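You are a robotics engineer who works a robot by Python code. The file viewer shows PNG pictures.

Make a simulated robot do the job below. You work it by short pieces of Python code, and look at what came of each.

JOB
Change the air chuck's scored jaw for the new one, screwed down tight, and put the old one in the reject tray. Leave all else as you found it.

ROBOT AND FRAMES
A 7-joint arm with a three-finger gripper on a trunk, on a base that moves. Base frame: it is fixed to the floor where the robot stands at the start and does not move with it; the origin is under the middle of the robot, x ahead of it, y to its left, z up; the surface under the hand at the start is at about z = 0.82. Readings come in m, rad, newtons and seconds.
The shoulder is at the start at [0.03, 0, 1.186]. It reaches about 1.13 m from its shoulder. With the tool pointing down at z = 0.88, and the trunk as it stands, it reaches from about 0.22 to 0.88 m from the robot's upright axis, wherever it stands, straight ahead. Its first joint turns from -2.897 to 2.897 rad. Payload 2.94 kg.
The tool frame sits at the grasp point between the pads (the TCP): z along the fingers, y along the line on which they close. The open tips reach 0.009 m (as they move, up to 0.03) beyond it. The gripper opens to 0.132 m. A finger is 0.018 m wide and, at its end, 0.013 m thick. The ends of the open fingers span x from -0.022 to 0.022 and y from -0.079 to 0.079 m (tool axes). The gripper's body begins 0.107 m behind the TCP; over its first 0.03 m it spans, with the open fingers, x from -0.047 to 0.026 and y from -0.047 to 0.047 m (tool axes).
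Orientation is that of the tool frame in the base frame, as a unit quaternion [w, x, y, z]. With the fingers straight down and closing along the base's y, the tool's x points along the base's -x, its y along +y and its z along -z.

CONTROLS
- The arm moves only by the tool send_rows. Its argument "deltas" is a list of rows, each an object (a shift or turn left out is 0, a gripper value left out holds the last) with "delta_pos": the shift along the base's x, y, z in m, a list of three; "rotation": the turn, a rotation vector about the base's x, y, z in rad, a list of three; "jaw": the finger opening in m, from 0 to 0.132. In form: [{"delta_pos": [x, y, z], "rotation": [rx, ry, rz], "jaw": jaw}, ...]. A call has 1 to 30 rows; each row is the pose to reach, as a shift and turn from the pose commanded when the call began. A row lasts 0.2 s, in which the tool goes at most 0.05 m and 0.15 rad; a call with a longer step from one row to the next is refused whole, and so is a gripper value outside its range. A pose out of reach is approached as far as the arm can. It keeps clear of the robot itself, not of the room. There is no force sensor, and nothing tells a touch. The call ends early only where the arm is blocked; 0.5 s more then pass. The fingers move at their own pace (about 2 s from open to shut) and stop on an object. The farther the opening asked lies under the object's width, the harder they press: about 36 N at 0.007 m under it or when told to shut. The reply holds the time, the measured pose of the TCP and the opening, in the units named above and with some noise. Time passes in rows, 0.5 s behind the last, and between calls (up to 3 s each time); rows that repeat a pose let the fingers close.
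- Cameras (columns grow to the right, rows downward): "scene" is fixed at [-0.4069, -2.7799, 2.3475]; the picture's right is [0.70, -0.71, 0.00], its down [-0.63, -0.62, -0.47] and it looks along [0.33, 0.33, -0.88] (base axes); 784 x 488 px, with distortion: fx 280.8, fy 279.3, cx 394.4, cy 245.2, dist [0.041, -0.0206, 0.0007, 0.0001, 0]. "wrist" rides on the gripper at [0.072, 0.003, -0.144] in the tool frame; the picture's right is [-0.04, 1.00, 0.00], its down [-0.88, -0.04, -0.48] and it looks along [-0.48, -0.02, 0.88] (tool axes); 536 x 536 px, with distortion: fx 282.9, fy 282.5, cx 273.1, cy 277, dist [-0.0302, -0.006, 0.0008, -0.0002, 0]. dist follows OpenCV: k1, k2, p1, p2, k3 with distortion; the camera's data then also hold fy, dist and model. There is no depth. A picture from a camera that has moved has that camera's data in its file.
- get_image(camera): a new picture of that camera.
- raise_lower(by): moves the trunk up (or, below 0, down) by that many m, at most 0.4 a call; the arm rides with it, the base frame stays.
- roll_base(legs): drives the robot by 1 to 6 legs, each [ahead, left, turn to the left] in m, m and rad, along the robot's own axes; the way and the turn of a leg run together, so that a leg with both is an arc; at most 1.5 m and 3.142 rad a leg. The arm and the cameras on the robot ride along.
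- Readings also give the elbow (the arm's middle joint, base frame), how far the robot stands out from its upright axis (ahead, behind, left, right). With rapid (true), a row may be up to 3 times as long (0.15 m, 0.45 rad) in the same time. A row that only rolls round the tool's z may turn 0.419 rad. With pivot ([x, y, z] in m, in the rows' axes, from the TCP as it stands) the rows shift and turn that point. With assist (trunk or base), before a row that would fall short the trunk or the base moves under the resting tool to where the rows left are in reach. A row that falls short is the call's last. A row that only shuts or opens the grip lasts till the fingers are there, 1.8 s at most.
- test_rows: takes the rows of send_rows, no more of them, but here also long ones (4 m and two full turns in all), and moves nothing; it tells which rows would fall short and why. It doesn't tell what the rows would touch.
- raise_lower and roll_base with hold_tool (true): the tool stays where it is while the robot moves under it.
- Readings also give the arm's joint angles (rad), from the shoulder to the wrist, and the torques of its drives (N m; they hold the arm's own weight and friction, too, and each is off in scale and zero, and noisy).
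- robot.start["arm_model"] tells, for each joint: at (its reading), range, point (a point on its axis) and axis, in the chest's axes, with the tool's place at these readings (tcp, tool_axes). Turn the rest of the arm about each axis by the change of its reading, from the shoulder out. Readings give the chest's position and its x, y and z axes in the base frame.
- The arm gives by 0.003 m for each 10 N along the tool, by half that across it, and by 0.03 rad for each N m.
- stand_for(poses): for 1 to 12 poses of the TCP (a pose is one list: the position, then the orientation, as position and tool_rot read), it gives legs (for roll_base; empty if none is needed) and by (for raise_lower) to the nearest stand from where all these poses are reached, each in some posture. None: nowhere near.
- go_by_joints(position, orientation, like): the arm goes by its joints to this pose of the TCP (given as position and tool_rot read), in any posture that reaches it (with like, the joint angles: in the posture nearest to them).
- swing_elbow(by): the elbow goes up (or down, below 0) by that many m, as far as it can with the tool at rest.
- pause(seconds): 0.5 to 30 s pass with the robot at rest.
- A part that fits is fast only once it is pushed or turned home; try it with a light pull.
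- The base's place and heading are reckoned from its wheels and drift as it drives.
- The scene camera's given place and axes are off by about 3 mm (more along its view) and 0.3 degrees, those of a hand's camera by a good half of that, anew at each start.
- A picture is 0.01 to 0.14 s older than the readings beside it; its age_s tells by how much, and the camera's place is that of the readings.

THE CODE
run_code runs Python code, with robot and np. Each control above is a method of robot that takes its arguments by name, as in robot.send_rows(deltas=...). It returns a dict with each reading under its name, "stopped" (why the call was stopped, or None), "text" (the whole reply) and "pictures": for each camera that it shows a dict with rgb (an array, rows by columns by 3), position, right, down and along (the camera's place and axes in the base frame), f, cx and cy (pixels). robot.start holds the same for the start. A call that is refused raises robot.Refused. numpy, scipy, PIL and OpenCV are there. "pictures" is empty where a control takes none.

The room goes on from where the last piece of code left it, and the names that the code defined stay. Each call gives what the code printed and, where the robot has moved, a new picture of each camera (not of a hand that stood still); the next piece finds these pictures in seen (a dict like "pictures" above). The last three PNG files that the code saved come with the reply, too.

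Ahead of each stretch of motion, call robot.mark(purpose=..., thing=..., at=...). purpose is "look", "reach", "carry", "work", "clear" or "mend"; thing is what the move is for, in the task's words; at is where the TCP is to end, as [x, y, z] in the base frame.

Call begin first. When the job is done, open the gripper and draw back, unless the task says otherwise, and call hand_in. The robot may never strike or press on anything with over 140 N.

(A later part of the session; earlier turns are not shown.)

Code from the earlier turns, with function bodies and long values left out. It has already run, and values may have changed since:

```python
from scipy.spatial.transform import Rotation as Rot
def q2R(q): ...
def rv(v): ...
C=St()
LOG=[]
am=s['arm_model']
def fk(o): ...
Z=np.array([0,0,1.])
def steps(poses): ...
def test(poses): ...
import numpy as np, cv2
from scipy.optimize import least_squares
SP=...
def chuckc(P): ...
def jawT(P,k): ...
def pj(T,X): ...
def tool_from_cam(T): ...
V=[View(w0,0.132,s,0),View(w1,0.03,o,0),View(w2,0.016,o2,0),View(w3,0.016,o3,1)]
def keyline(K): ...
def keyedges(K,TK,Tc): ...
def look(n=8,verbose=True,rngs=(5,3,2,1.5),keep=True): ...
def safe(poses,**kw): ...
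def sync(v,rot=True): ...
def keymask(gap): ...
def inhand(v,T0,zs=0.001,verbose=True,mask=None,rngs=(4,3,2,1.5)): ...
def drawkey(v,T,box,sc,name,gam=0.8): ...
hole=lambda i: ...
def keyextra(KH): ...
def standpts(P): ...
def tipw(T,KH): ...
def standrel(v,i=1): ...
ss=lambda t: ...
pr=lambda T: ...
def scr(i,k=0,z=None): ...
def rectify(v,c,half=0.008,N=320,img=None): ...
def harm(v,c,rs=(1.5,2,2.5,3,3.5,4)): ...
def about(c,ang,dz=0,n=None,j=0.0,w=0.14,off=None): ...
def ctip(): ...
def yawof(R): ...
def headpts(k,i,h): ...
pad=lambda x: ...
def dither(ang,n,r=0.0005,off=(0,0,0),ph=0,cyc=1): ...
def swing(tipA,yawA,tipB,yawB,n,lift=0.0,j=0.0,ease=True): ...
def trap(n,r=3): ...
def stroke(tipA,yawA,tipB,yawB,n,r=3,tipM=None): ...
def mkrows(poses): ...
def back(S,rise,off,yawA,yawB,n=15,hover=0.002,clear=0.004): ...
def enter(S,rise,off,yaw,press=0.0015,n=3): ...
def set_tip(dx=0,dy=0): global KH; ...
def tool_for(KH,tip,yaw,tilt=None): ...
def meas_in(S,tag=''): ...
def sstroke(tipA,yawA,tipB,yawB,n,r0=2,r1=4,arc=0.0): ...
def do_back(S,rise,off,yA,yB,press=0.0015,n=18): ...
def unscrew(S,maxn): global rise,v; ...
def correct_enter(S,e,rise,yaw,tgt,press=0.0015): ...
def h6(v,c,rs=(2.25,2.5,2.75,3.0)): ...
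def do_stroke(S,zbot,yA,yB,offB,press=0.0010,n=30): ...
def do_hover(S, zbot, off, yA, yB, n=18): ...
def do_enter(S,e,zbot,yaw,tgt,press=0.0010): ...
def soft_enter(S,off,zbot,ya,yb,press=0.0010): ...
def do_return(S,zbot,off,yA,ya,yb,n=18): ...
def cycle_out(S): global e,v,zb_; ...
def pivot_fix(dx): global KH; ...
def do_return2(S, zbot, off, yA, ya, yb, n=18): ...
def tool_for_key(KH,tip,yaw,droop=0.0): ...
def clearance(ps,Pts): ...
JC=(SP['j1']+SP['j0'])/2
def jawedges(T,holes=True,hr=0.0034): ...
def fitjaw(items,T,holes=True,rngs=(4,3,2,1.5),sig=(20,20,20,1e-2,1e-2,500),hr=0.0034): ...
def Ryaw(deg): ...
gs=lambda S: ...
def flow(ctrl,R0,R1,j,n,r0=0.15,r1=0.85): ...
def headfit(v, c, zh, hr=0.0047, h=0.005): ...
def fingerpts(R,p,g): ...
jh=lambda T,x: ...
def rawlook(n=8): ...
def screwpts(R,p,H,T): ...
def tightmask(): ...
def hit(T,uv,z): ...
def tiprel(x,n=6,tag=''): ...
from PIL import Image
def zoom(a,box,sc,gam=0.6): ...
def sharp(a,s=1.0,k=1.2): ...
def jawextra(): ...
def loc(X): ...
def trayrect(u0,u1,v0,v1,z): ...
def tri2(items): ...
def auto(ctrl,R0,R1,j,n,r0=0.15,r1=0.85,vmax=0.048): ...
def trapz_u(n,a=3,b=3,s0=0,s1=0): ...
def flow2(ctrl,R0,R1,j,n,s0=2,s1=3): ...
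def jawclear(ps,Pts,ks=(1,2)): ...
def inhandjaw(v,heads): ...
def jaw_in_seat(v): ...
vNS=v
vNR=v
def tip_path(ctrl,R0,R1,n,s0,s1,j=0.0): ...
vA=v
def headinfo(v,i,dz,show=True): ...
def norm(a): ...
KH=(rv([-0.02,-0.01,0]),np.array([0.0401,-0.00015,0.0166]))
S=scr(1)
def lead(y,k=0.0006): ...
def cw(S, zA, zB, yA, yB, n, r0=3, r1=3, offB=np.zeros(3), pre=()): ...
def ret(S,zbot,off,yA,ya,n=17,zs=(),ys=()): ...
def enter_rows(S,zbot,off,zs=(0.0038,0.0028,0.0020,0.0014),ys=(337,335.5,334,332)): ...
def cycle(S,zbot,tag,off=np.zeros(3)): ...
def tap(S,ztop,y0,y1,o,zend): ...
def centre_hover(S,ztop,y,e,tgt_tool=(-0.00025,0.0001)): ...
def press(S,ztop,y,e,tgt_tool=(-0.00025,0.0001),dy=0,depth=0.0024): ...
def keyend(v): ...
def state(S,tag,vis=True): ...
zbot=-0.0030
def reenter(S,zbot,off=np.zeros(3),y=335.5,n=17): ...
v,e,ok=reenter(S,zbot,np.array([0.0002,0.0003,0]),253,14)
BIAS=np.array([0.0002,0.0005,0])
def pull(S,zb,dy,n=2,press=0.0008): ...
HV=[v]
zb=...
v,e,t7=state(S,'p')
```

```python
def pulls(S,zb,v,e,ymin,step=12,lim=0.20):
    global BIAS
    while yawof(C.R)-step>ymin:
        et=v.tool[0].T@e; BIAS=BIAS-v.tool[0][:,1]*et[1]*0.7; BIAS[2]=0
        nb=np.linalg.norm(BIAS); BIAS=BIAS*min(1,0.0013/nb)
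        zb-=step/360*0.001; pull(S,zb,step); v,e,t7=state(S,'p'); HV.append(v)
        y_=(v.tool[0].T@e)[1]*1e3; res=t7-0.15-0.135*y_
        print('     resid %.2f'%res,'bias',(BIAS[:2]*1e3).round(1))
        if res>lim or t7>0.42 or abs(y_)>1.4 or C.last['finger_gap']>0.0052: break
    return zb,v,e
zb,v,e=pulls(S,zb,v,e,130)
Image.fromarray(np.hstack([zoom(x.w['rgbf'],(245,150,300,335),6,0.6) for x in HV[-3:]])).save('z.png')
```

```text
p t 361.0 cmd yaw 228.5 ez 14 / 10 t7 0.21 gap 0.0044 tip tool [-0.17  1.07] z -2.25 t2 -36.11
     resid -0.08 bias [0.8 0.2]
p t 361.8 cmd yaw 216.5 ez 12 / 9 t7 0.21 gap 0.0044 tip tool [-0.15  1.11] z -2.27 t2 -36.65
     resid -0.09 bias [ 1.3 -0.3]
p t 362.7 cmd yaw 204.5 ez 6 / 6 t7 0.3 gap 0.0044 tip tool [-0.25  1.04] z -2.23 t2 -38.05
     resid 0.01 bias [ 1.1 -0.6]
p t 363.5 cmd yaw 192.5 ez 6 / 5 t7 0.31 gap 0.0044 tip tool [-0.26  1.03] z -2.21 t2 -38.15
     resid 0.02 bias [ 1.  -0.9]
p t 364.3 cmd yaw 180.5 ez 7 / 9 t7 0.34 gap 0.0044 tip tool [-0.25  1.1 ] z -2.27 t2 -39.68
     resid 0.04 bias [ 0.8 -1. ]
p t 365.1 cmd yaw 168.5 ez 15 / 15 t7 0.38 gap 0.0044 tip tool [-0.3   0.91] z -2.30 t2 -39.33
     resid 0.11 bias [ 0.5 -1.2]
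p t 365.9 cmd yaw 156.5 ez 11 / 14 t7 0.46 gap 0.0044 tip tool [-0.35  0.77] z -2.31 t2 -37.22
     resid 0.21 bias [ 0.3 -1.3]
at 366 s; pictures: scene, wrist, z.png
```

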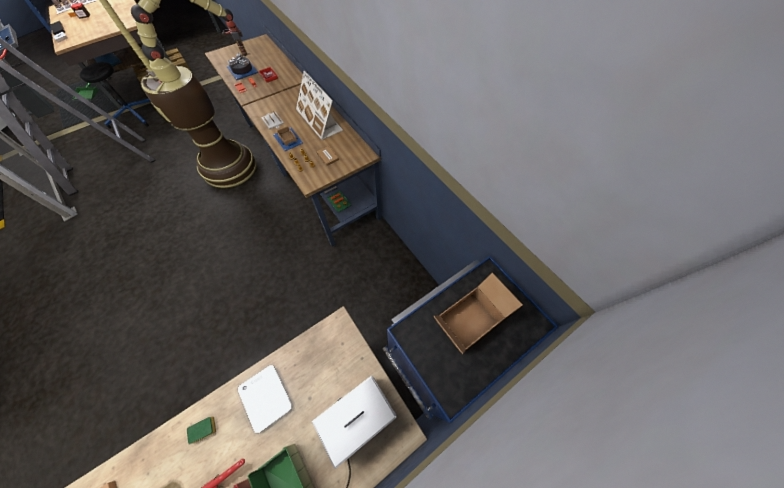

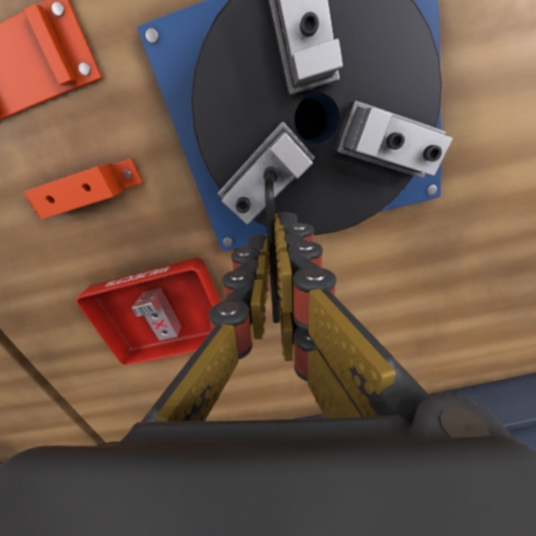

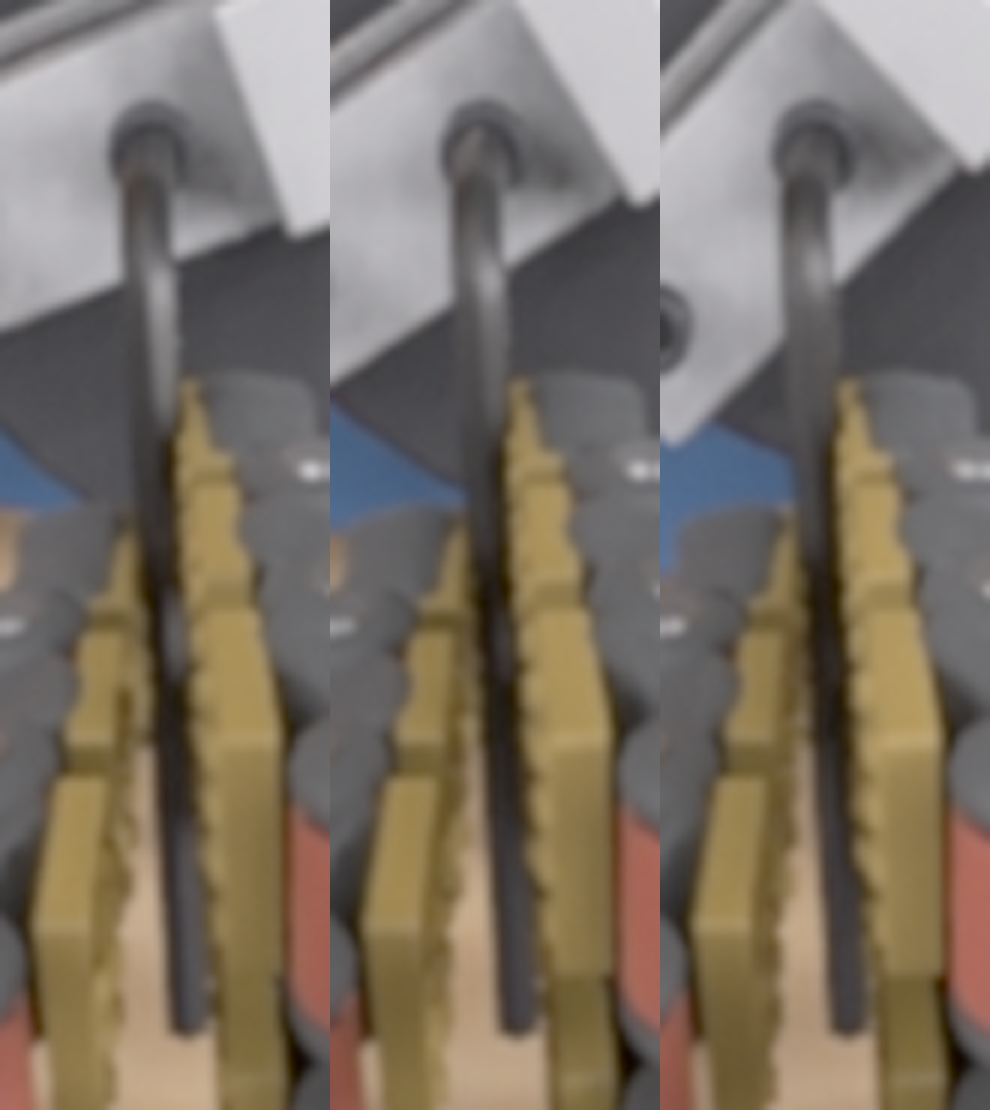

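```python
print(robot.start['arm_model'])
for i,(p,R,j,o) in list(enumerate(LOG))[-34:]:
    er=R.T@Rot.from_matrix(q2R(o['tool_rot'])@R.T).as_rotvec(); ep=R.T@(np.array(o['position'])-p)
    print(i,'yaw %.0f'%yawof(R),'ep',(ep*1e3).round(1),'er',(er*1e3).round(0),o['joint torques'])
```

```text
{'at': [0.38083, 0.08954, 0.40195, 1.72735, 0.00122, 0.92031, -0.38153], 'range': [[-2.86234, 2.86234], [-1.46608, 2.05949], [-0.45379, 1.65806], [0.03491, 2.56563], [-2.86234, 2.86234], [-2.00713, 2.00713], [-3.00197, 3.00197]], 'point': [[0.0262, 0.0004, -0.1768], [0.0255, 0.0005, 0.0012], [0.0432, -0.0069, 0.2239], [0.1745, -0.0596, 0.402], [0.2958, -0.1081, 0.3559], [0.5042, -0.1914, 0.1873], [0.5046, -0.1914, 0.1173]], 'axis': [[0.0038, -0.0004, -1.0], [0.3717, 0.9283, 0.001], [0.3717, 0.9283, 0.001], [0.3717, 0.9283, 0.001], [0.7425, -0.2966, -0.6006], [0.3724, 0.9281, 0.002], [0.0065, -0.0004, -1.0]], 'slides': [False, False, False, False, False, False, False], 'tcp': [0.5059, -0.1915, -0.0807], 'tool_axes': [[-1.0, 0.0, -0.0065], [0.0, 1.0, -0.0004], [0.0065, -0.0004, -1.0]]}
143 yaw 30 ep [0.1 0.7 0.3] er [ 4.  1. -5.] [0.03, -32.08, -14.9, -10.65, 0.02, 0.84, 0.11]
144 yaw 336 ep [-0.3 -2.   0.4] er [-3. -5. -6.] [-0.22, -33.58, -15.96, -12.39, 0.18, 0.13, 0.15]
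145 yaw 334 ep [-0.9 -0.5  1.4] er [-1. -6. -6.] [-1.14, -33.85, -15.23, -11.39, -0.03, 0.15, 0.21]
146 yaw 224 ep [-1.   0.5 -1.5] er [-1. -3. -1.] [-0.43, -41.41, -17.5, -14.5, -0.21, -0.98, 0.11]
147 yaw 212 ep [-1.3  0.1 -0.5] er [-3. -5.  2.] [1.35, -40.92, -17.33, -13.24, -0.73, -0.2, 0.11]
148 yaw 200 ep [-1.9  0.5 -1.2] er [ -0. -10.   1.] [1.68, -38.66, -16.18, -12.23, -0.77, 0.46, 0.12]
149 yaw 188 ep [-0.1  0.2 -0.8] er [-2. -4.  4.] [1.03, -39.57, -16.38, -12.13, -0.96, 0.71, -0.03]
150 yaw 176 ep [-0.2 -0.1 -2.6] er [-2. -8.  2.] [0.85, -37.77, -14.81, -9.44, -0.67, 1.45, 0.06]
151 yaw 164 ep [-0.9  0.6 -0.9] er [-0. -2. -2.] [0.74, -38.51, -15.73, -11.72, -0.6, 0.36, 0.01]
152 yaw 152 ep [-0.7  0.8 -0.1] er [-3. -5. -4.] [0.52, -37.8, -15.91, -12.11, -0.14, 0.28, 0.18]
153 yaw 140 ep [0.8 0.8 0. ] er [-1. -4. -4.] [0.7, -37.33, -15.73, -12.13, -0.54, 0.08, 0.05]
154 yaw 128 ep [ 0.   0.2 -1.5] er [-4.  2.  2.] [1.3, -38.06, -15.79, -11.5, -0.8, 0.28, 0.15]
155 yaw 116 ep [ 0.3  0.2 -0.6] er [-7. -0.  0.] [1.74, -38.24, -16.18, -12.88, -0.77, 0.24, 0.08]
156 yaw 104 ep [ 0.5 -0.4 -0.5] er [-1. -2.  6.] [1.5, -36.39, -15.21, -10.68, -0.76, 0.72, -0.04]
157 yaw 92 ep [ 0.4  0.2 -0.9] er [-6. -3. -5.] [-0.78, -35.57, -14.97, -10.81, -0.26, 0.88, 0.11]
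158 yaw 80 ep [ 1.4  1.5 -0.7] er [-2. -1. -3.] [0.93, -36.31, -15.88, -12.37, -0.33, -0.11, 0.21]
159 yaw 68 ep [-0.1  0.9 -2. ] er [ 0.  0. -4.] [1.3, -36.08, -15.13, -9.9, -0.69, 1.63, 0.12]
160 yaw 56 ep [-0.7  0.5 -0.6] er [-5.  4. -1.] [1.17, -32.18, -13.98, -9.5, -0.55, 0.96, 0.28]
161 yaw 44 ep [1.3 0.1 0.2] er [-6. -2. -7.] [0.07, -32.14, -14.71, -9.8, 0.02, 1.31, 0.17]
162 yaw 32 ep [ 0.   0.3 -0.5] er [-2. -1. -7.] [-1.82, -33.27, -14.45, -9.21, 0.39, 1.43, 0.15]
163 yaw 20 ep [ 0.5  0.5 -1. ] er [ 1. -6. -7.] [-1.95, -32.93, -15.17, -10.13, 0.61, 1.38, 0.28]
164 yaw 8 ep [ 0.5  0.6 -1.7] er [-3. -8. -5.] [-2.0, -31.3, -14.61, -10.17, 0.73, 1.19, 0.31]
165 yaw 254 ep [0.1 0.6 0.1] er [-3. -2. -4.] [-0.23, -38.17, -16.37, -12.72, 0.17, -0.08, 0.17]
166 yaw 254 ep [-0.   0.2 -1.2] er [-3. -2. -4.] [-1.11, -37.36, -16.73, -13.15, -0.03, 0.08, 0.2]
167 yaw 251 ep [-1.2  0.3  0. ] er [ 0.  3. -4.] [-1.46, -37.8, -16.17, -13.0, 0.13, -0.09, 0.19]
168 yaw 246 ep [-2.   1.7 -0.5] er [-0.  4. -9.] [0.05, -35.82, -15.61, -12.94, 0.22, -1.27, 0.36]
169 yaw 240 ep [-2.   0.8 -2.2] er [ 2.  1. -3.] [0.12, -36.35, -16.26, -13.63, 0.23, -1.84, 0.31]
170 yaw 228 ep [-1.2  2.1 -1.7] er [ -1.   2. -14.] [2.71, -36.11, -15.46, -13.02, -0.65, -1.65, 0.21]
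171 yaw 216 ep [-1.5  4.1 -1.7] er [ -3.   1. -12.] [2.55, -36.65, -15.89, -13.56, -0.79, -2.13, 0.21]
172 yaw 204 ep [-1.1  2.8 -1. ] er [-1.  6. -6.] [3.5, -38.05, -16.43, -13.46, -1.14, -1.69, 0.3]
173 yaw 192 ep [-0.2  2.8 -1.8] er [-2. -0. -6.] [6.51, -38.15, -16.05, -12.79, -2.27, -1.25, 0.31]
174 yaw 180 ep [-0.4  4.1 -2.2] er [-6. -6. -7.] [5.63, -39.68, -16.5, -13.12, -1.97, -0.92, 0.34]
175 yaw 168 ep [ 0.2  3.  -3.1] er [ -7.  -7. -15.] [7.95, -39.33, -15.6, -11.57, -2.17, 0.77, 0.38]
176 yaw 156 ep [ 0.2  4.  -2. ] er [ -8.  -9. -11.] [6.54, -37.22, -15.61, -11.47, -2.08, 0.83, 0.46]
at 366 s; pictures: none, as the robot has not moved
```

```python
def jac(o):
    q=np.array(o['joint angles'])-np.array(am['at']); R=np.eye(3);t=np.zeros(3);A=[];P_=[];Rs_=[]
    Rc=np.array(o['chest axes']).T; pc=np.array(o['chest position'])
    for i in range(7):
        a=np.array(am['axis'][i]);a=a/np.linalg.norm(a);c=np.array(am['point'][i]);Ri=rv(a*q[i])
        A.append(Rc@R@a);P_.append(Rc@(R@c+t)+pc); t=t+R@(c-Ri@c);R=R@Ri; Rs_.append(Rc@R)
    return np.array(A),np.array(P_),Rs_
def gfeat(o):
    # gravity: first moments of each link, carried by the joints before it
    A,P_,Rs_=jac(o); F_=np.zeros((7,21+7))
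    for k in range(7):
        for i in range(k+1): F_[i,3*k:3*k+3]=np.cross(Z,A[i])@Rs_[k]
    F_[:,21:]=np.eye(7); return F_
free=[i for i,(p,R,j,o) in enumerate(LOG) if (j!=0.0 or loc(p+R@np.array([0.04,0,0.0497]))[2]-SP['zh']>0.0015 or abs(loc(p+R@np.array([0.04,0,0.0497]))[1])>0.02) and not o['stopped'] and i>8 and not(139<i<143)]
SG=np.array([0.7,1.0,0.5,0.6,0.15,0.2,0.05])
Xg=np.vstack([gfeat(LOG[i][3])/SG[:,None] for i in free]); yg=np.concatenate([np.array(LOG[i][3]['joint torques'])/SG for i in free])
r=least_squares(lambda x:np.r_[Xg@x-yg,x*1e-3],np.zeros(28),loss='cauchy'); GP=r.x
print(len(free),(np.median(np.abs((Xg@GP-yg).reshape(-1,7)),0)*SG*1.48).round(2))
def wrench(o):
    A,P_,_=jac(o); p,R=fk(o); tp=p+R@np.array([0.04,0,0.047])
    d=np.array(o['joint torques'])-gfeat(o)@GP
    Jt=np.c_[np.cross(A,tp-P_),A]
    x=np.linalg.lstsq(np.vstack([Jt/SG[:,None],np.diag([0,0,0,1/0.15,1/0.15,0])]),np.r_[d/SG,np.zeros(6)],rcond=None)[0]
    return R.T@x[:3],-x[5]
for i in list(range(19,35))+list(range(56,69))+list(range(146,len(LOG))):
    p,R,j,o=LOG[i]; F_,M_=wrench(o); print(i,'yaw %.0f'%yawof(R),'F',F_.round(1),'Mcw %.2f'%M_)
```

```text
57 [0.41 0.73 0.31 0.46 0.11 0.15 0.04]
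19 yaw 217 F [ 2.6 -0.2  6.1] Mcw 0.04
20 yaw 227 F [ 0.4 -0.   2.9] Mcw 0.04
21 yaw 237 F [-0.3  0.2 -0. ] Mcw -0.04
22 yaw 243 F [ 2.3 -1.1  3. ] Mcw -0.02
23 yaw 257 F [3.9 0.3 3.6] Mcw -0.02
24 yaw 262 F [2.5 0.1 3.4] Mcw 0.02
25 yaw 267 F [3.3 1.4 2.4] Mcw -0.05
26 yaw 272 F [2.4 1.9 2.8] Mcw -0.05
27 yaw 278 F [2.9 0.8 3.7] Mcw 0.03
28 yaw 285 F [ 3.4 -0.   5. ] Mcw -0.00
29 yaw 293 F [1.9 0.2 4.4] Mcw -0.01
30 yaw 340 F [-0.4  0.4  2.6] Mcw 0.01
31 yaw 190 F [0.  0.1 0.2] Mcw -0.01
32 yaw 37 F [-0.3 -0.3 -0.7] Mcw 0.01
33 yaw 37 F [ 1.3 -0.3  3.5] Mcw 0.01
34 yaw 340 F [-0.5  3.   3.2] Mcw 0.08
56 yaw 46 F [0.6 2.1 6. ] Mcw 0.03
57 yaw 50 F [-0.1  1.6  4.7] Mcw 0.04
58 yaw 54 F [-0.9 -0.1 -0.2] Mcw 0.05
59 yaw 57 F [-1.3  1.1  2.9] Mcw 0.03
60 yaw 60 F [-0.3 -0.3  3.7] Mcw 0.01
61 yaw 62 F [-1.6  1.6  5.2] Mcw -0.06
62 yaw 64 F [-0.9  1.2  4.9] Mcw -0.09
63 yaw 66 F [-0.7  1.7  4. ] Mcw -0.12
64 yaw 68 F [-1.7  2.1  4.3] Mcw -0.10
65 yaw 70 F [-1.9  1.9  4.2] Mcw -0.06
66 yaw 72 F [-1.5  2.3  3.9] Mcw -0.04
67 yaw 340 F [4.7 3.2 2.8] Mcw 0.02
68 yaw 36 F [ 0.1 -0.1 -0.4] Mcw -0.02
146 yaw 224 F [-1.3 -2.7  0.8] Mcw 0.04
147 yaw 212 F [ 1.6 -3.1 -0.3] Mcw 0.06
148 yaw 200 F [ 2.8 -2.8  0.8] Mcw 0.06
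149 yaw 188 F [ 2.9 -3.1 -0.2] Mcw -0.09
150 yaw 176 F [ 5.  -2.8  1.1] Mcw -0.01
151 yaw 164 F [ 1.  -2.7  2. ] Mcw -0.06
152 yaw 152 F [ 0.5 -1.6  2. ] Mcw 0.07
153 yaw 140 F [-0.8 -2.2  2.7] Mcw -0.04
154 yaw 128 F [-1.6 -3.5  1.7] Mcw 0.11
155 yaw 116 F [-2.7 -2.8  0.3] Mcw 0.02
156 yaw 104 F [-2.1 -3.7  1.2] Mcw -0.06
157 yaw 92 F [-0.2 -3.   1. ] Mcw 0.05
158 yaw 80 F [-2.1  0.1  1.3] Mcw 0.03
159 yaw 68 F [-4.8 -4.6 -2.5] Mcw 0.13
160 yaw 56 F [-4.1 -1.6  2.3] Mcw 0.17
161 yaw 44 F [-2.9 -3.  -0.2] Mcw 0.12
162 yaw 32 F [-2.6 -4.6 -0.9] Mcw 0.15
163 yaw 20 F [-3.  -4.2 -2.1] Mcw 0.27
164 yaw 8 F [-2.7 -3.6 -0.1] Mcw 0.28
165 yaw 254 F [-0.1 -0.2  0.6] Mcw 0.01
166 yaw 254 F [ 0.   0.  -0.1] Mcw 0.02
167 yaw 251 F [-0.7 -0.2  1. ] Mcw 0.01
168 yaw 246 F [-0.9 -3.7  6.1] Mcw 0.33
169 yaw 240 F [-2.  -5.1  6.6] Mcw 0.34
170 yaw 228 F [ 0.7 -6.5  7.7] Mcw 0.30
171 yaw 216 F [-1.4 -7.5  8.3] Mcw 0.34
172 yaw 204 F [-1.1 -7.7  6.2] Mcw 0.43
173 yaw 192 F [  0.4 -11.6   5.6] Mcw 0.60
174 yaw 180 F [ -1.1 -10.    3.5] Mcw 0.56
175 yaw 168 F [  1.7 -11.9   0.5] Mcw 0.70
176 yaw 156 F [ -0.4 -11.2   1.1] Mcw 0.73
at 366 s; pictures: none, as the robot has not moved
```

```python
BIAS=np.array([0.0002,0.0004,0])
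y0=yawof(C.R)
safe([(*tool_for(KH,S+BIAS*f+(ctip()-S)*np.array([1,1,0])*(1-f)+Z*(-0.0030),np.deg2rad(y0+d)),0.0) for f,d in ((0.6,2.5),(1,5))],verbose=False)
v,e,t7=state(S,'eased'); F_,M_=wrench(C.last); print(F_.round(1),round(M_,2)); HV.append(v)
Image.fromarray(np.hstack([zoom(x.w['rgbf'],(245,150,300,335),6,0.6) for x in HV[-2:]])).save('z.png')
```

```text
eased t 366.6 cmd yaw 161.5 ez -1 / -3 t7 0.18 gap 0.0044 tip tool [-0.32 -0.04] z -2.31 t2 -38.99
[ 0.4 -0.6  1.2] 0.03
at 367 s; pictures: scene, wrist, z.png
```

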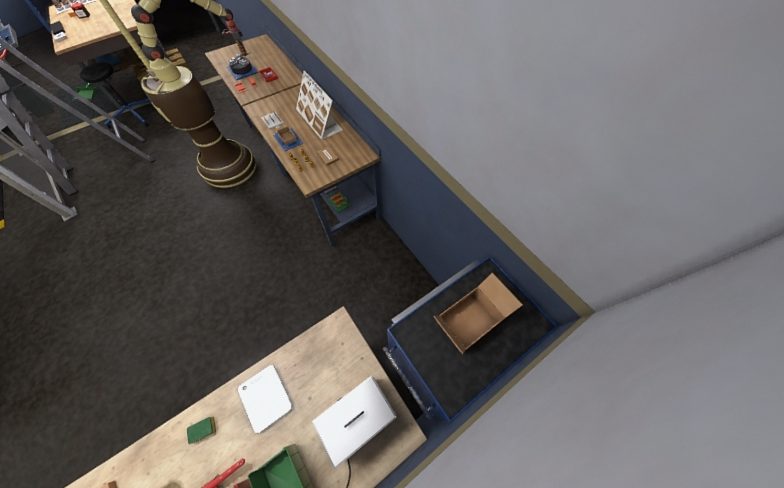

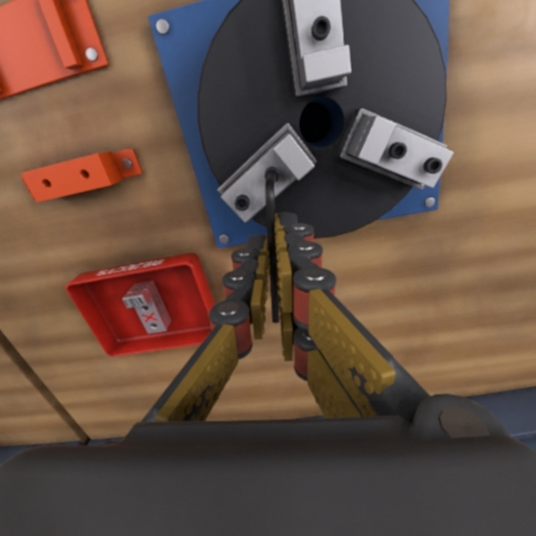

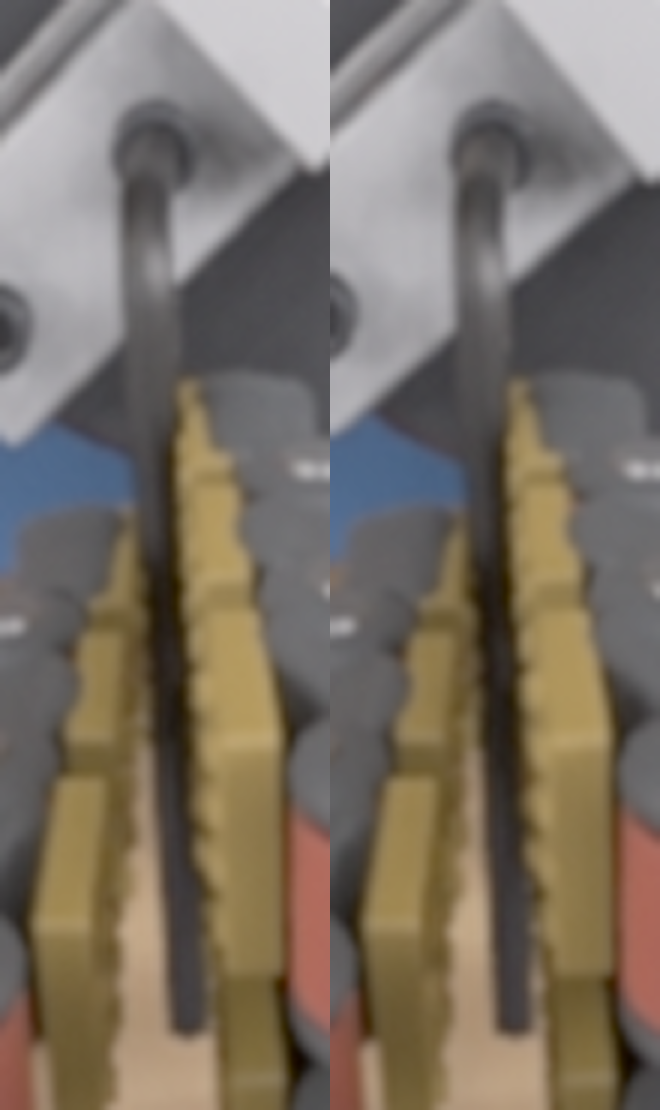

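```python
views=[vNR,vA]+HV
for k in (0,1,2):
    Rj,tj=jawT(SP,k); T0=(Rj,Rj@np.array([JC,0,SP['zb']])+tj)
    its=[]
    for x in views:
        m=x.mask.copy()
        for i in (1,2):
            for zz in (0,0.004):
                c=pj(x.T,np.array([scr(i,k)+Z*zz]))[0]; cv2.circle(m,(int(c[0]),int(c[1])),11,1,-1)
        its.append((x.img,x.T,m))
    T,n_,e_=fitjaw(its,T0,holes=False,sig=(20,20,20,200,200,500),rngs=(2,1.5,1.5))
    print(k,'shift',(Rj.T@(T[1]-T0[1])*1e3).round(2),'rot mrad',(Rj.T@Rot.from_matrix(T[0]@Rj.T).as_rotvec()*1e3).round(0),sum(n_),e_)
```

```text
0 shift [0.02 0.11 0.4 ] rot mrad [-4. -3.  1.] 580 0.46
1 shift [ 0.03  0.01 -0.15] rot mrad [-15.  -7.   3.] 415 0.4
2 shift [ 0.14 -0.07 -0.24] rot mrad [-7.  4.  0.] 545 0.33
at 367 s; pictures: none, as the robot has not moved
```

```python
def jawfit(views,ks=(0,1,2)):
    for k in ks:
        Rj,tj=jawT(SP,k); T0=(Rj,Rj@np.array([JC,0,SP['zb']])+tj); its=[]
        for x in views:
            m=x.mask.copy()
            for i in (1,2):
                for zz in (0,0.004):
                    c=pj(x.T,np.array([scr(i,k)+Z*zz]))[0]; cv2.circle(m,(int(c[0]),int(c[1])),11,1,-1)
            its.append((x.img,x.T,m))
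        T,n_,e_=fitjaw(its,T0,holes=False,sig=(20,20,20,200,200,500),rngs=(2,1.5,1.5))
        print(k,'shift',(Rj.T@(T[1]-T0[1])*1e3).round(2),'rot mrad',(Rj.T@Rot.from_matrix(T[0]@Rj.T).as_rotvec()*1e3).round(0),sum(n_),e_)
for i,x in enumerate(V):
    Rt,pt=tool_from_cam(x.T); print(i,x.o['time_s'] if x.o else None,pt.round(3),round(yawof(Rt)),x.jaws)
old=[x for x in V if x.o and x.o['time_s']<241 and np.linalg.norm(tool_from_cam(x.T)[1][:2]-chuckc(SP)[:2])<0.16]
print(len(old)); jawfit(old)
```

```text
0 0.0 [ 0.514 -0.192  1.099] 180 (0, 1, 2)
1 2.6 [ 0.574 -0.061  0.987] 180 (0, 1, 2)
2 5.5 [ 0.305 -0.21   0.923] 253 (0, 1, 2)
3 7.9 [ 0.305 -0.211  0.922] 253 (0, 1, 2)
4 9.8 [ 0.322 -0.214  0.87 ] 260 (0, 1, 2)
5 13.1 [ 0.337 -0.215  0.906] 260 (0, 1, 2)
6 18.3 [ 0.496 -0.243  0.889] 169 (0, 1, 2)
7 19.6 [ 0.497 -0.242  0.883] 169 (0, 1, 2)
8 20.4 [ 0.497 -0.242  0.878] 170 (0, 1, 2)
9 22.3 [ 0.497 -0.243  0.865] 169 (0, 1, 2)
10 25.8 [ 0.502 -0.221  0.87 ] 169 (0, 1, 2)
11 27.0 [ 0.502 -0.222  0.871] 169 (0, 1, 2)
12 28.3 [ 0.504 -0.222  0.91 ] 169 (0, 1, 2)
13 31.3 [ 0.562 -0.082  0.979] 184 (0, 1, 2)
14 32.3 [ 0.56  -0.072  0.975] 185 (0, 1, 2)
15 33.3 [ 0.561 -0.072  0.973] 185 (0, 1, 2)
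16 35.7 [ 0.553 -0.051  0.973] 217 (0, 1, 2)
17 37.0 [ 0.548 -0.046  0.973] 227 (0, 1, 2)
18 38.5 [ 0.542 -0.042  0.972] 237 (0, 1, 2)
19 39.2 [ 0.539 -0.04   0.97 ] 243 (0, 1, 2)
20 41.0 [ 0.523 -0.036  0.97 ] 267 (0, 1, 2)
21 43.4 [ 0.505 -0.039  0.97 ] 293 (0, 1, 2)
22 45.0 [ 0.483 -0.062  0.97 ] 340 (0, 1, 2)
23 47.9 [ 0.565 -0.076  0.977] 190 (0, 1, 2)
24 50.3 [ 0.489 -0.1    0.976] 37 (0, 1, 2)
25 51.1 [ 0.49  -0.1    0.971] 37 (0, 1, 2)
26 56.8 [ 0.483 -0.063  0.971] 341 (0, 1, 2)
27 60.6 [ 0.492 -0.101  0.977] 37 (0, 1, 2)
28 61.2 [ 0.488 -0.099  0.976] 37 (0, 1, 2)
29 62.5 [ 0.49  -0.101  0.972] 37 (0, 1, 2)
30 197.4 [ 0.499 -0.222  0.899] 170 (0, 1, 2)
31 200.3 [ 0.498 -0.219  0.875] 170 (0, 1, 2)
32 204.5 [ 0.52  -0.084  0.961] 77 (0, 1, 2)
33 221.5 [ 0.51  -0.06   0.963] 78 (0, 1, 2)
34 238.2 [ 0.514 -0.056  0.963] 110 (0, 1, 2)
35 240.3 [ 0.514 -0.055  0.933] 110 (0, 1, 2)
36 242.3 [ 0.536 -0.114  0.96 ] 110 (1, 2)
37 262.6 [ 0.513 -0.055  0.948] 110 (1, 2)
38 271.3 [ 0.504 -0.222  0.893] 169 (0, 1, 2)
39 280.8 [ 0.473 -0.038  0.983] 325 (0, 1, 2)
22
0 shift [0.   0.   0.28] rot mrad [ 6. -1.  0.] 975 0.56
1 shift [0.03 0.01 0.05] rot mrad [-16.  -3.   3.] 842 0.46
2 shift [ 0.06 -0.01  0.  ] rot mrad [-3.  5. -0.] 905 0.41
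at 367 s; pictures: none, as the robot has not moved
```

```python
def phase(views,i,dz,k=0):
    hs=[]
    for x in views:
        c0=scr(i,k)+Z*dz; uv=pj(x.T,np.array([c0]))[0].round().astype(int)
        if uv.min()<12 or uv.max()>523 or x.mask[uv[1]-3:uv[1]+4,uv[0]-3:uv[0]+4].any(): continue
        hs.append(h6(x,c0-Z*0.0005))
    hs=np.array(hs); m=hs.mean()
    print('screw',i,len(hs),'mean %.2f at %.1f'%(abs(m),np.rad2deg(np.angle(m))/6%60),[(round(float(abs(h)),1),round(float(np.rad2deg(np.angle(h))/6%60))) for h in hs])
phase(V[13:30],1,0.0002)
phase([vA,vNR,vNS]+HV,2,0.0042)
for x in HV[:4]+HV[-2:]: headinfo(x,2,0.0042)
```

```text
screw 1 14 mean 0.36 at 59.7 [(0.9, 1), (0.8, 4), (0.9, 7), (0.4, 58), (0.3, 57), (0.5, 14), (0.3, 5), (0.5, 58), (0.4, 2), (0.5, 59), (0.4, 37), (0.6, 39), (0.5, 54), (0.8, 54)]
screw 2 12 mean 0.47 at 44.8 [(0.7, 46), (0.8, 41), (1.5, 59), (0.7, 34), (1.1, 50), (0.6, 31), (0.2, 46), (1.0, 49), (1.1, 44), (0.5, 21), (0.7, 41), (0.7, 38)]
screw 2 dz 0.0042 base [0.14 0.15 4.2 ] h6 1.37 56.3
screw 2 dz 0.0042 base [0.06 0.15 4.2 ] h6 0.8 30.0
screw 2 dz 0.0042 base [-0.25  0.06  4.2 ] h6 0.73 48.9
screw 2 dz 0.0042 base [-0.27  0.04  4.2 ] h6 0.59 28.6
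screw 2 dz 0.0042 base [0.09 0.2  4.2 ] h6 0.71 34.6
screw 2 dz 0.0042 base [0.03 0.17 4.2 ] h6 0.86 36.0
at 367 s; pictures: none, as the robot has not moved
```

```python
S1=scr(1); S=scr(2); zbot=0.0010
t0=ctip(); z1=S[2]+0.0060; t1=np.r_[t0[:2],z1]; tU=S+np.array([0.0001,0.0002,0])+Z*(zbot+0.0070)
for yy in (342,341,340,339):
    if test([(*tool_for(KH,tU,np.deg2rad(y)),0.0) for y in np.linspace(170,yy,12)])=='every row is in reach': break
print(yy); yE=yy-0.5
ps=[(C.p+Z*(z1-t0[2])*f,C.R,0.0) for f in (0.3,0.75,1)]+sstroke(t1,yawof(C.R),tU,yE,13,2,5,0.003)
ps+=[(*tool_for(KH,tU-Z*d,np.deg2rad(yE)),0.0) for d in (0.0012,0.0020,0.0023)]
print(steps(ps))
robot.mark(purpose='work',thing='outer screw of the new jaw',at=[float(x) for x in tool_for(KH,S+Z*zbot,np.deg2rad(yE))[0]])
safe(ps,rapid=True,verbose=False)
v,e=meas_in(S,'hover'); OV=[v]; print(C.last["joints allow a turn about the tool's z of"])
Image.fromarray(zoom(v.w['rgbf'],(235,150,305,225),12,0.6)).save('z.png')
```

```text
342
(np.float64(0.013195844724393868), np.float64(0.3306939635357689))
hover t 370.4 yaw 341.7 tip [-0.98  0.05  6.34] (tool xy [-0.98  0.28] ) cmd [0.1 0.2 5.7] rot [-3.  5.  4.] tq [-0.7, -34.12, -15.87, -12.35, 0.15, -0.12, 0.23] gap 0.0044
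[5.934, 0.0]
at 370 s; pictures: scene, wrist, z.png
```

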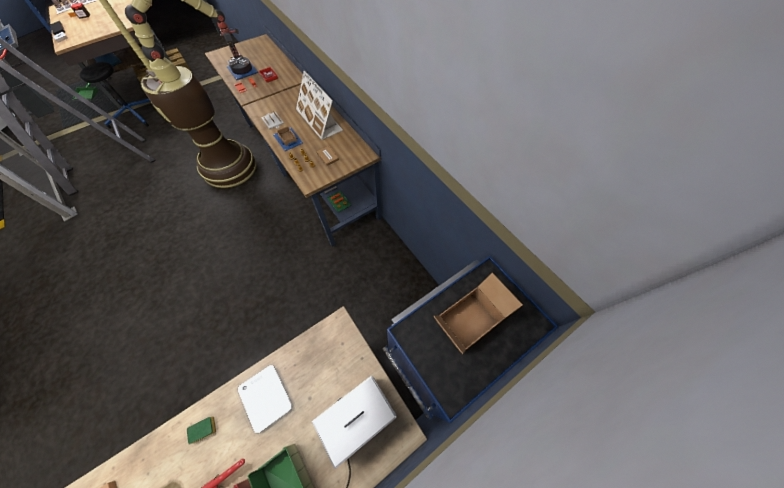

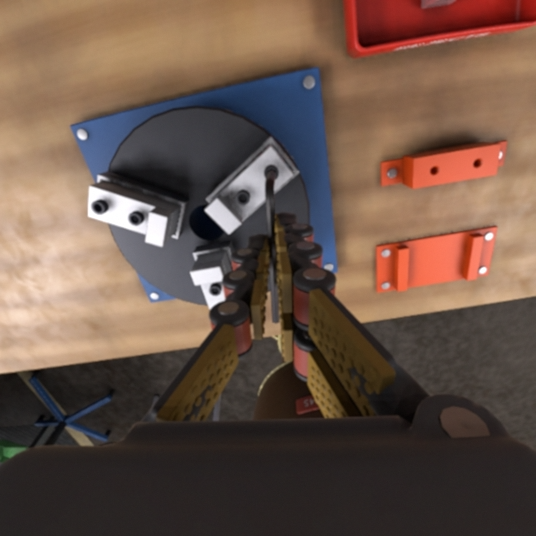

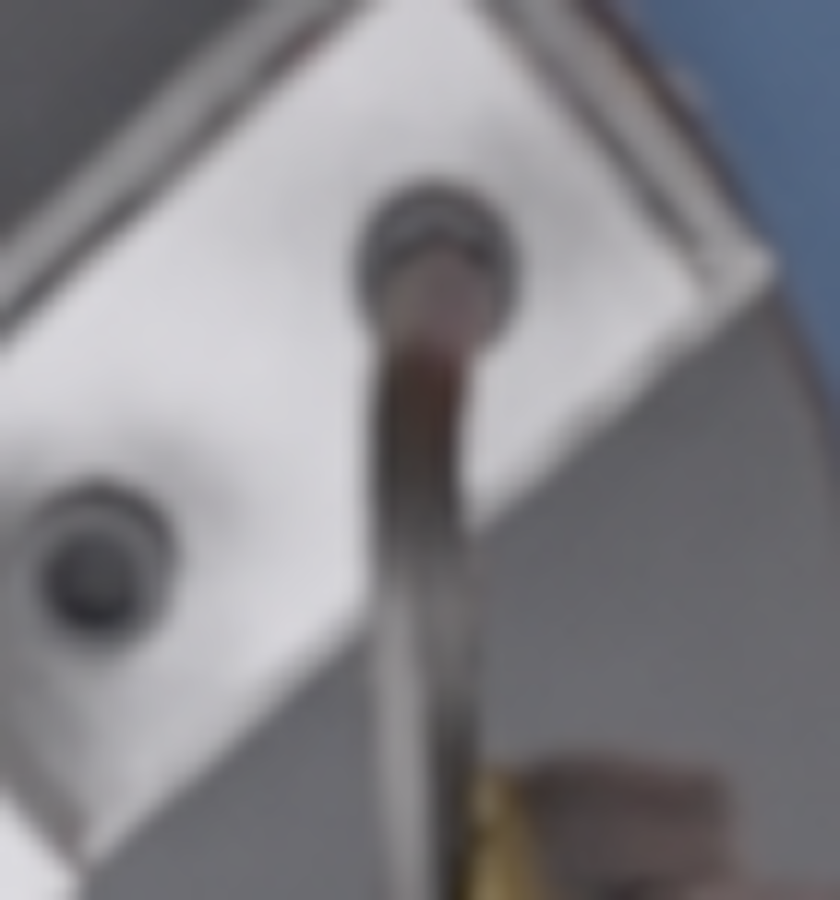

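```python
set_tip(0.00025,0); e=tipw(v.T,KH)-S
def settle_in(S,zbot,y,e):
    o=ctip()-S; o[2]=0; o[:2]-=e[:2]*0.8
    safe([(*tool_for(KH,S+o+Z*(zbot+z),np.deg2rad(y)),0.0) for z in (0.0043,0.0039)],verbose=False)
    v,e=meas_in(S,'low')
    if np.linalg.norm(e[:2])>0.0007: return v,e,False
    if np.linalg.norm(e[:2])>0.0002: o[:2]-=e[:2]*0.6
    safe([(*tool_for(KH,S+o+Z*(zbot+z),np.deg2rad(y)),0.0) for z in (0.0033,0.0025,0.0017,0.0010)],verbose=False)
    v,e=meas_in(S,'in'); print(wrench(C.last)); return v,e,e[2]<zbot+0.0020
v,e,ok=settle_in(S,zbot,yE,e); print(ok); OV.append(v)
```

```text
low t 371.0 yaw 341.7 tip [0.37 0.22 5.11] (tool xy [ 0.26 -0.3 ] ) cmd [0.9 0.1 4.9] rot [-3.  6.  3.] tq [-1.22, -34.83, -16.28, -12.6, -0.03, -0.11, 0.19] gap 0.0044
in t 371.9 yaw 341.7 tip [ 0.37 -0.38  3.83] (tool xy [0.46 0.26] ) cmd [0.7 0.  2. ] rot [-3.  5.  4.] tq [0.9, -32.74, -15.16, -12.16, -0.17, -0.95, 0.23] gap 0.0044
(array([3.6105, 0.9959, 5.009 ]), np.float64(0.021298905124232506))
False
at 372 s; pictures: scene, wrist
```

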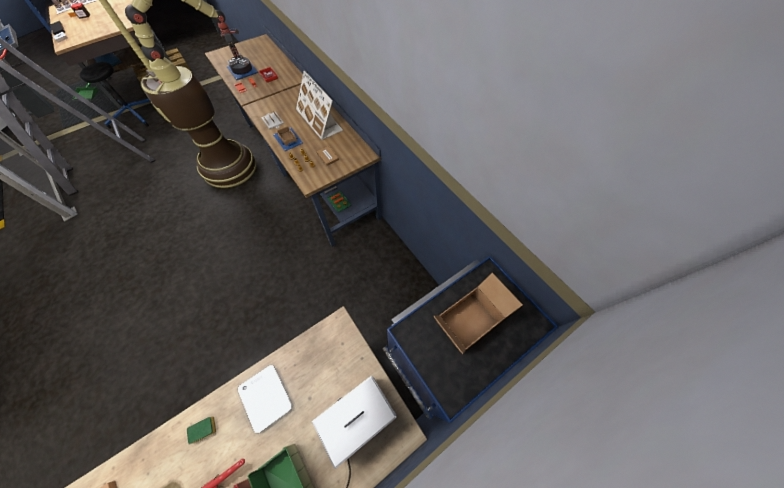

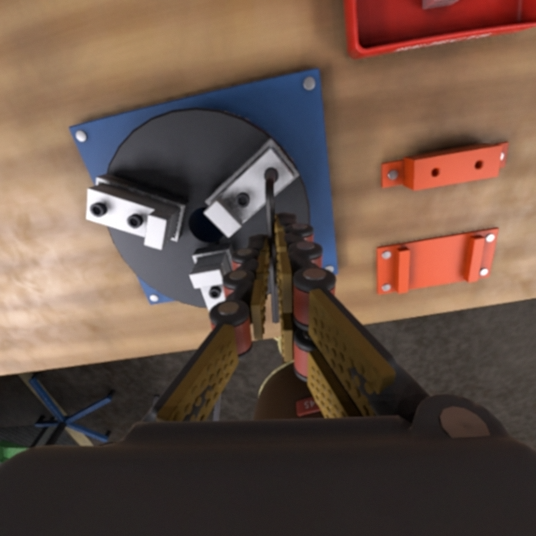

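```python
safe(cw(S,0.0015,-0.0002,yE,33,28,r0=5,r1=3),rapid=True,verbose=False)
v,e=meas_in(S,'end1'); OV.append(v); print(wrench(C.last))
Image.fromarray(zoom(v.w['rgbf'],(225,140,305,215),10,0.6)).save('z.png')
```

```text
end1 t 377.9 yaw 33.0 tip [ 0.04 -0.44  2.93] (tool xy [-0.2   0.39] ) cmd [-0.3  0.5 -0.2] rot [ 1. -2. -0.] tq [-1.03, -32.76, -14.3, -10.62, -0.02, 0.04, 0.13] gap 0.0044
(array([ 0.1265, -0.3261,  4.1298]), np.float64(-0.03606010129862357))
at 378 s; pictures: scene, wrist, z.png
```

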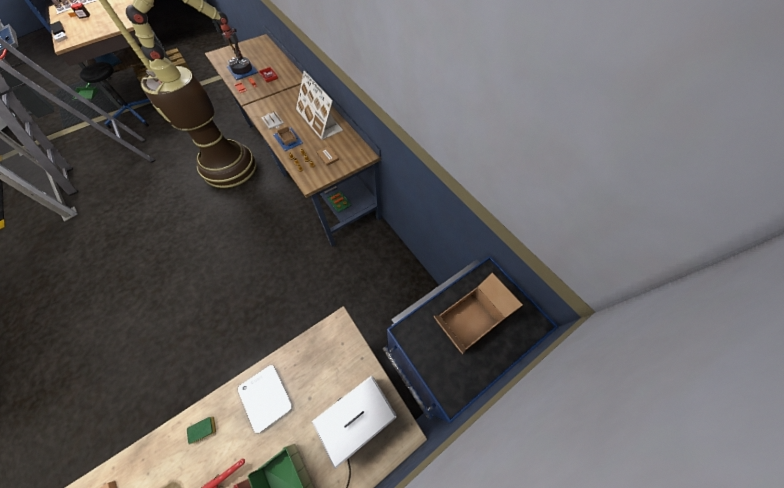

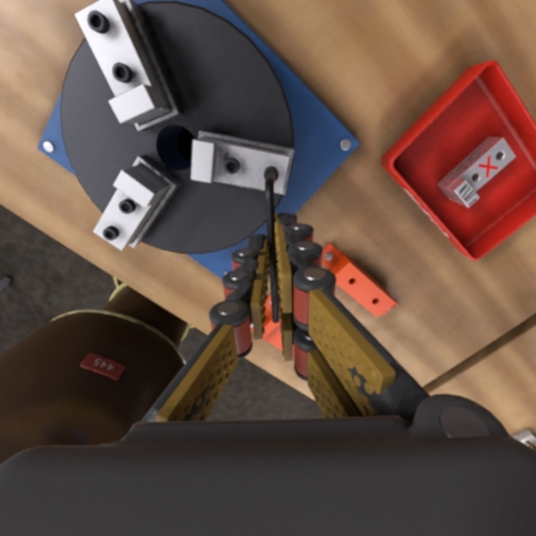

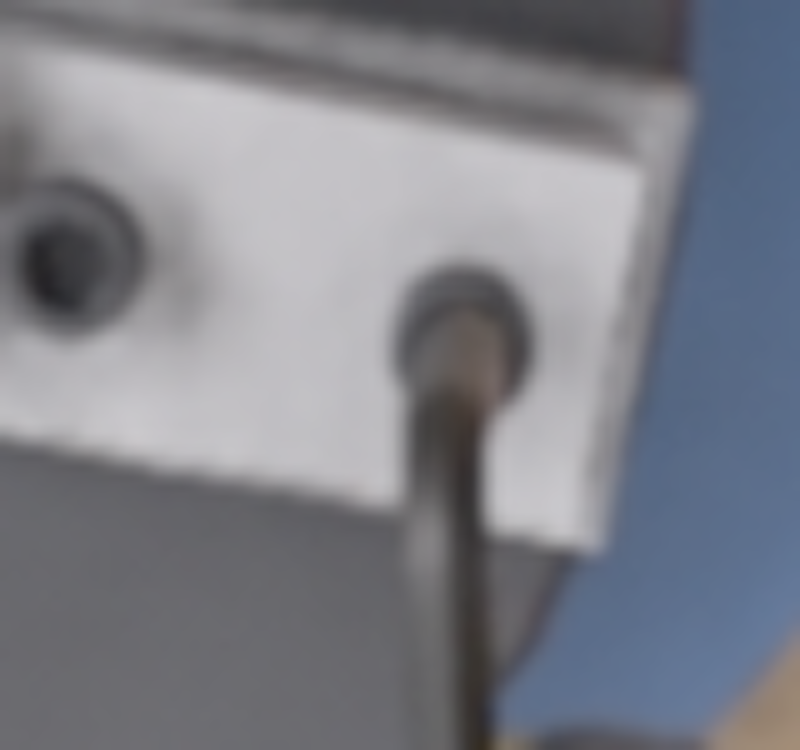

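```python
zbot=0.0003
def reenter2(S,zbot,y,off=np.array([0.0005,0.0001,0]),n=17):
    safe(ret(S,zbot,off,yawof(C.R),y,n=n,zs=(0.0056,0.0048,0.0044),ys=(y,y,y)),rapid=True,verbose=False)
    v,e=meas_in(S,'hover'); o=ctip()-S; o[2]=0
    if np.linalg.norm(e[:2])>0.00055:
        o[:2]-=e[:2]*0.8
        safe([(*tool_for(KH,S+o+Z*(zbot+0.0041),np.deg2rad(y)),0.0)],verbose=False); v,e=meas_in(S,'hover2')
    if np.linalg.norm(e[:2])>0.0002: o[:2]-=e[:2]*0.6
    safe([(*tool_for(KH,S+o+Z*(zbot+z),np.deg2rad(y)),0.0) for z in (0.0035,0.0027,0.0019,0.0012)],verbose=False)
    v,e=meas_in(S,'in'); F_,M_=wrench(C.last); print('   F',F_.round(1)); OV.append(v); return v,e,e[2]<zbot+0.0021
v,e,ok=reenter2(S,zbot,341); print(ok)
```

```text
hover t 382.4 yaw 340.9 tip [ 0.07 -0.37  4.82] (tool xy [0.16 0.34] ) cmd [0.5 0.1 4.7] rot [-1.  6. -2.] tq [-0.15, -34.62, -16.14, -12.71, 0.12, 0.04, 0.18] gap 0.0044
in t 383.5 yaw 341.2 tip [-0.26 -0.22  2.74] (tool xy [-0.19  0.29] ) cmd [0.5 0.3 1.5] rot [1. 3. 3.] tq [-1.04, -32.22, -15.18, -12.26, -0.04, -0.69, 0.17] gap 0.0044
   F [ 2.6 -0.5  4.5]
False
at 383 s; pictures: scene, wrist
```

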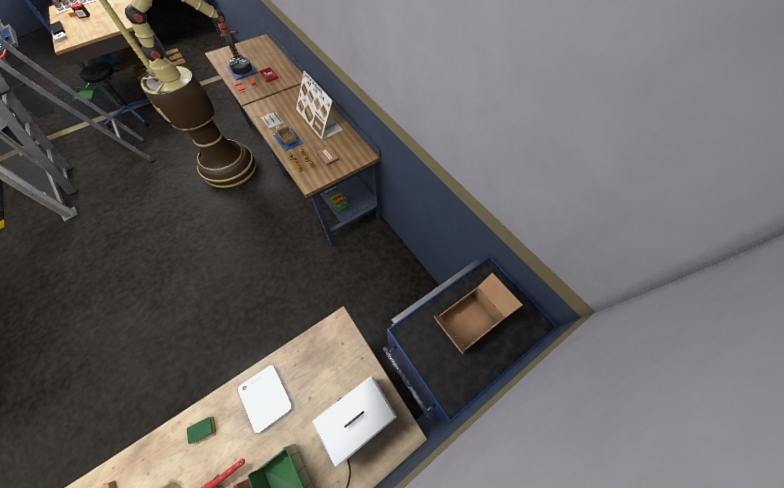

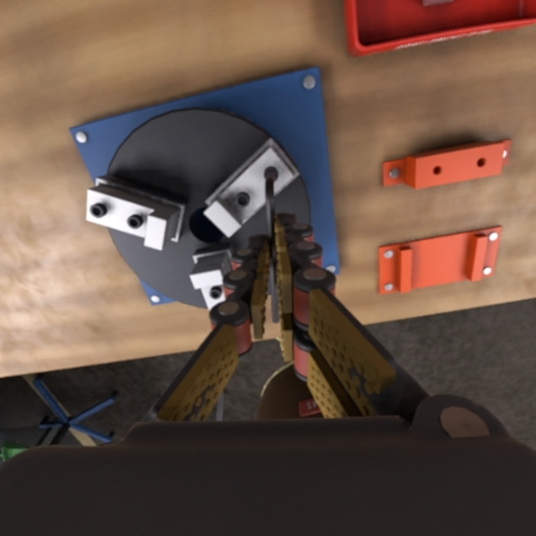

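```python
safe(cw(S,0.0013,0.0002,341,30,26,r0=2,r1=3),rapid=True,verbose=False)
v,e=meas_in(S,'end2'); OV.append(v); print(wrench(C.last))
```

```text
end2 t 388.9 yaw 30.1 tip [-0.19 -0.45  1.2 ] (tool xy [-0.39  0.3 ] ) cmd [-0.3  0.5  0.2] rot [-3.  3.  2.] tq [-2.48, -33.53, -15.76, -12.43, 0.78, -0.3, 0.05] gap 0.0044
(array([ 3.3077, -2.1649,  2.2478]), np.float64(-0.0355550870213445))
at 389 s; pictures: scene, wrist
```

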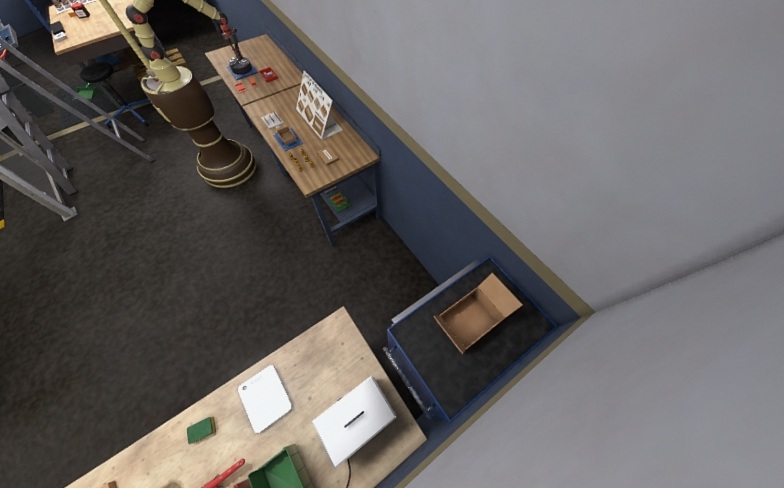

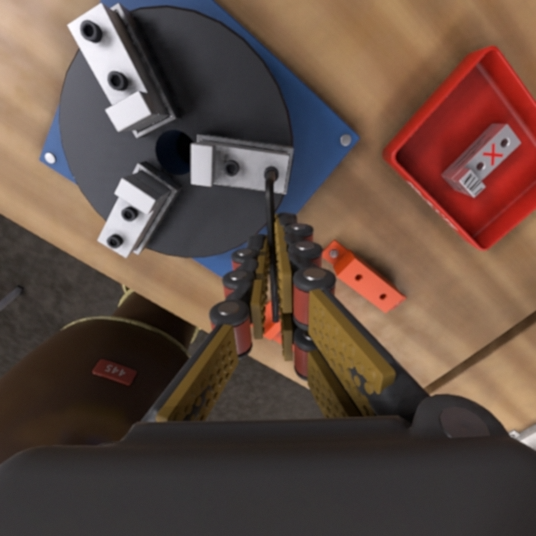

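```python
zbot=-0.0005
v,e,ok=reenter2(S,zbot,335.5,off=np.array([0.0003,0.0003,0])); print(ok)
```

```text
hover t 393.8 yaw 335.6 tip [-0.06  0.01  2.5 ] (tool xy [-0.08  0.02] ) cmd [0.3 0.3 3.9] rot [1. 9. 2.] tq [-0.15, -35.35, -16.24, -12.62, -0.02, 0.13, 0.19] gap 0.0044
in t 394.7 yaw 335.7 tip [ 0.07 -0.63  2.44] (tool xy [0.31 0.55] ) cmd [0.3 0.3 0.7] rot [2. 7. 3.] tq [-0.85, -31.75, -14.92, -12.68, -0.14, -0.82, 0.15] gap 0.0044
   F [ 3.4 -0.5  5.5]
False
at 395 s; pictures: scene, wrist
```

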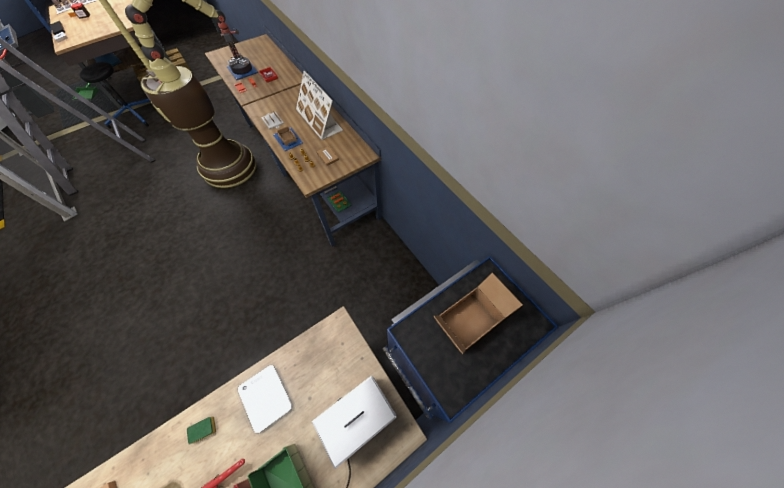

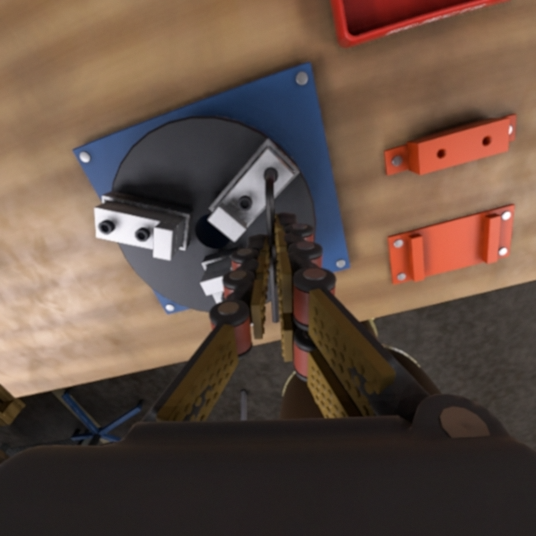

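```python
def cw2(S,zA,zB,yB,n,pre=((1.5,-0.0004),(4,-0.0004))):
    y0=yawof(C.R); t0=ctip(); ps=[]
    for d,dx in pre:
        y=y0-d; ps.append((*tool_for(KH,S+np.array([0.0001,0.0004,0])+Ryaw(y)[:,0]*dx+lead(y,0.0003)+Z*zA,np.deg2rad(y)),0.0))
    p_,R_=C.p.copy(),C.R.copy(); C.p,C.R=ps[-1][0],ps[-1][1]
    ps+=cw(S,zA,zB,y,yB,n,r0=2,r1=3,offB=np.array([0.0001,0.0002,0])); C.p,C.R=p_,R_
    return ps
safe(cw2(S,0.0004,-0.0014,30,25),rapid=True,verbose=False)
v,e=meas_in(S,'end3'); OV.append(v); print(wrench(C.last))
```

```text
end3 t 400.5 yaw 29.8 tip [-0.68  0.24 -0.44] (tool xy [-0.47 -0.54] ) cmd [-0.2  0.7 -1.4] rot [ 0. -3. -4.] tq [-2.2, -32.7, -14.64, -10.14, -0.02, 1.53, 0.12] gap 0.0044
(array([-3.0919, -3.5722, -0.5336]), np.float64(0.07063775367286278))
at 401 s; pictures: scene, wrist
```

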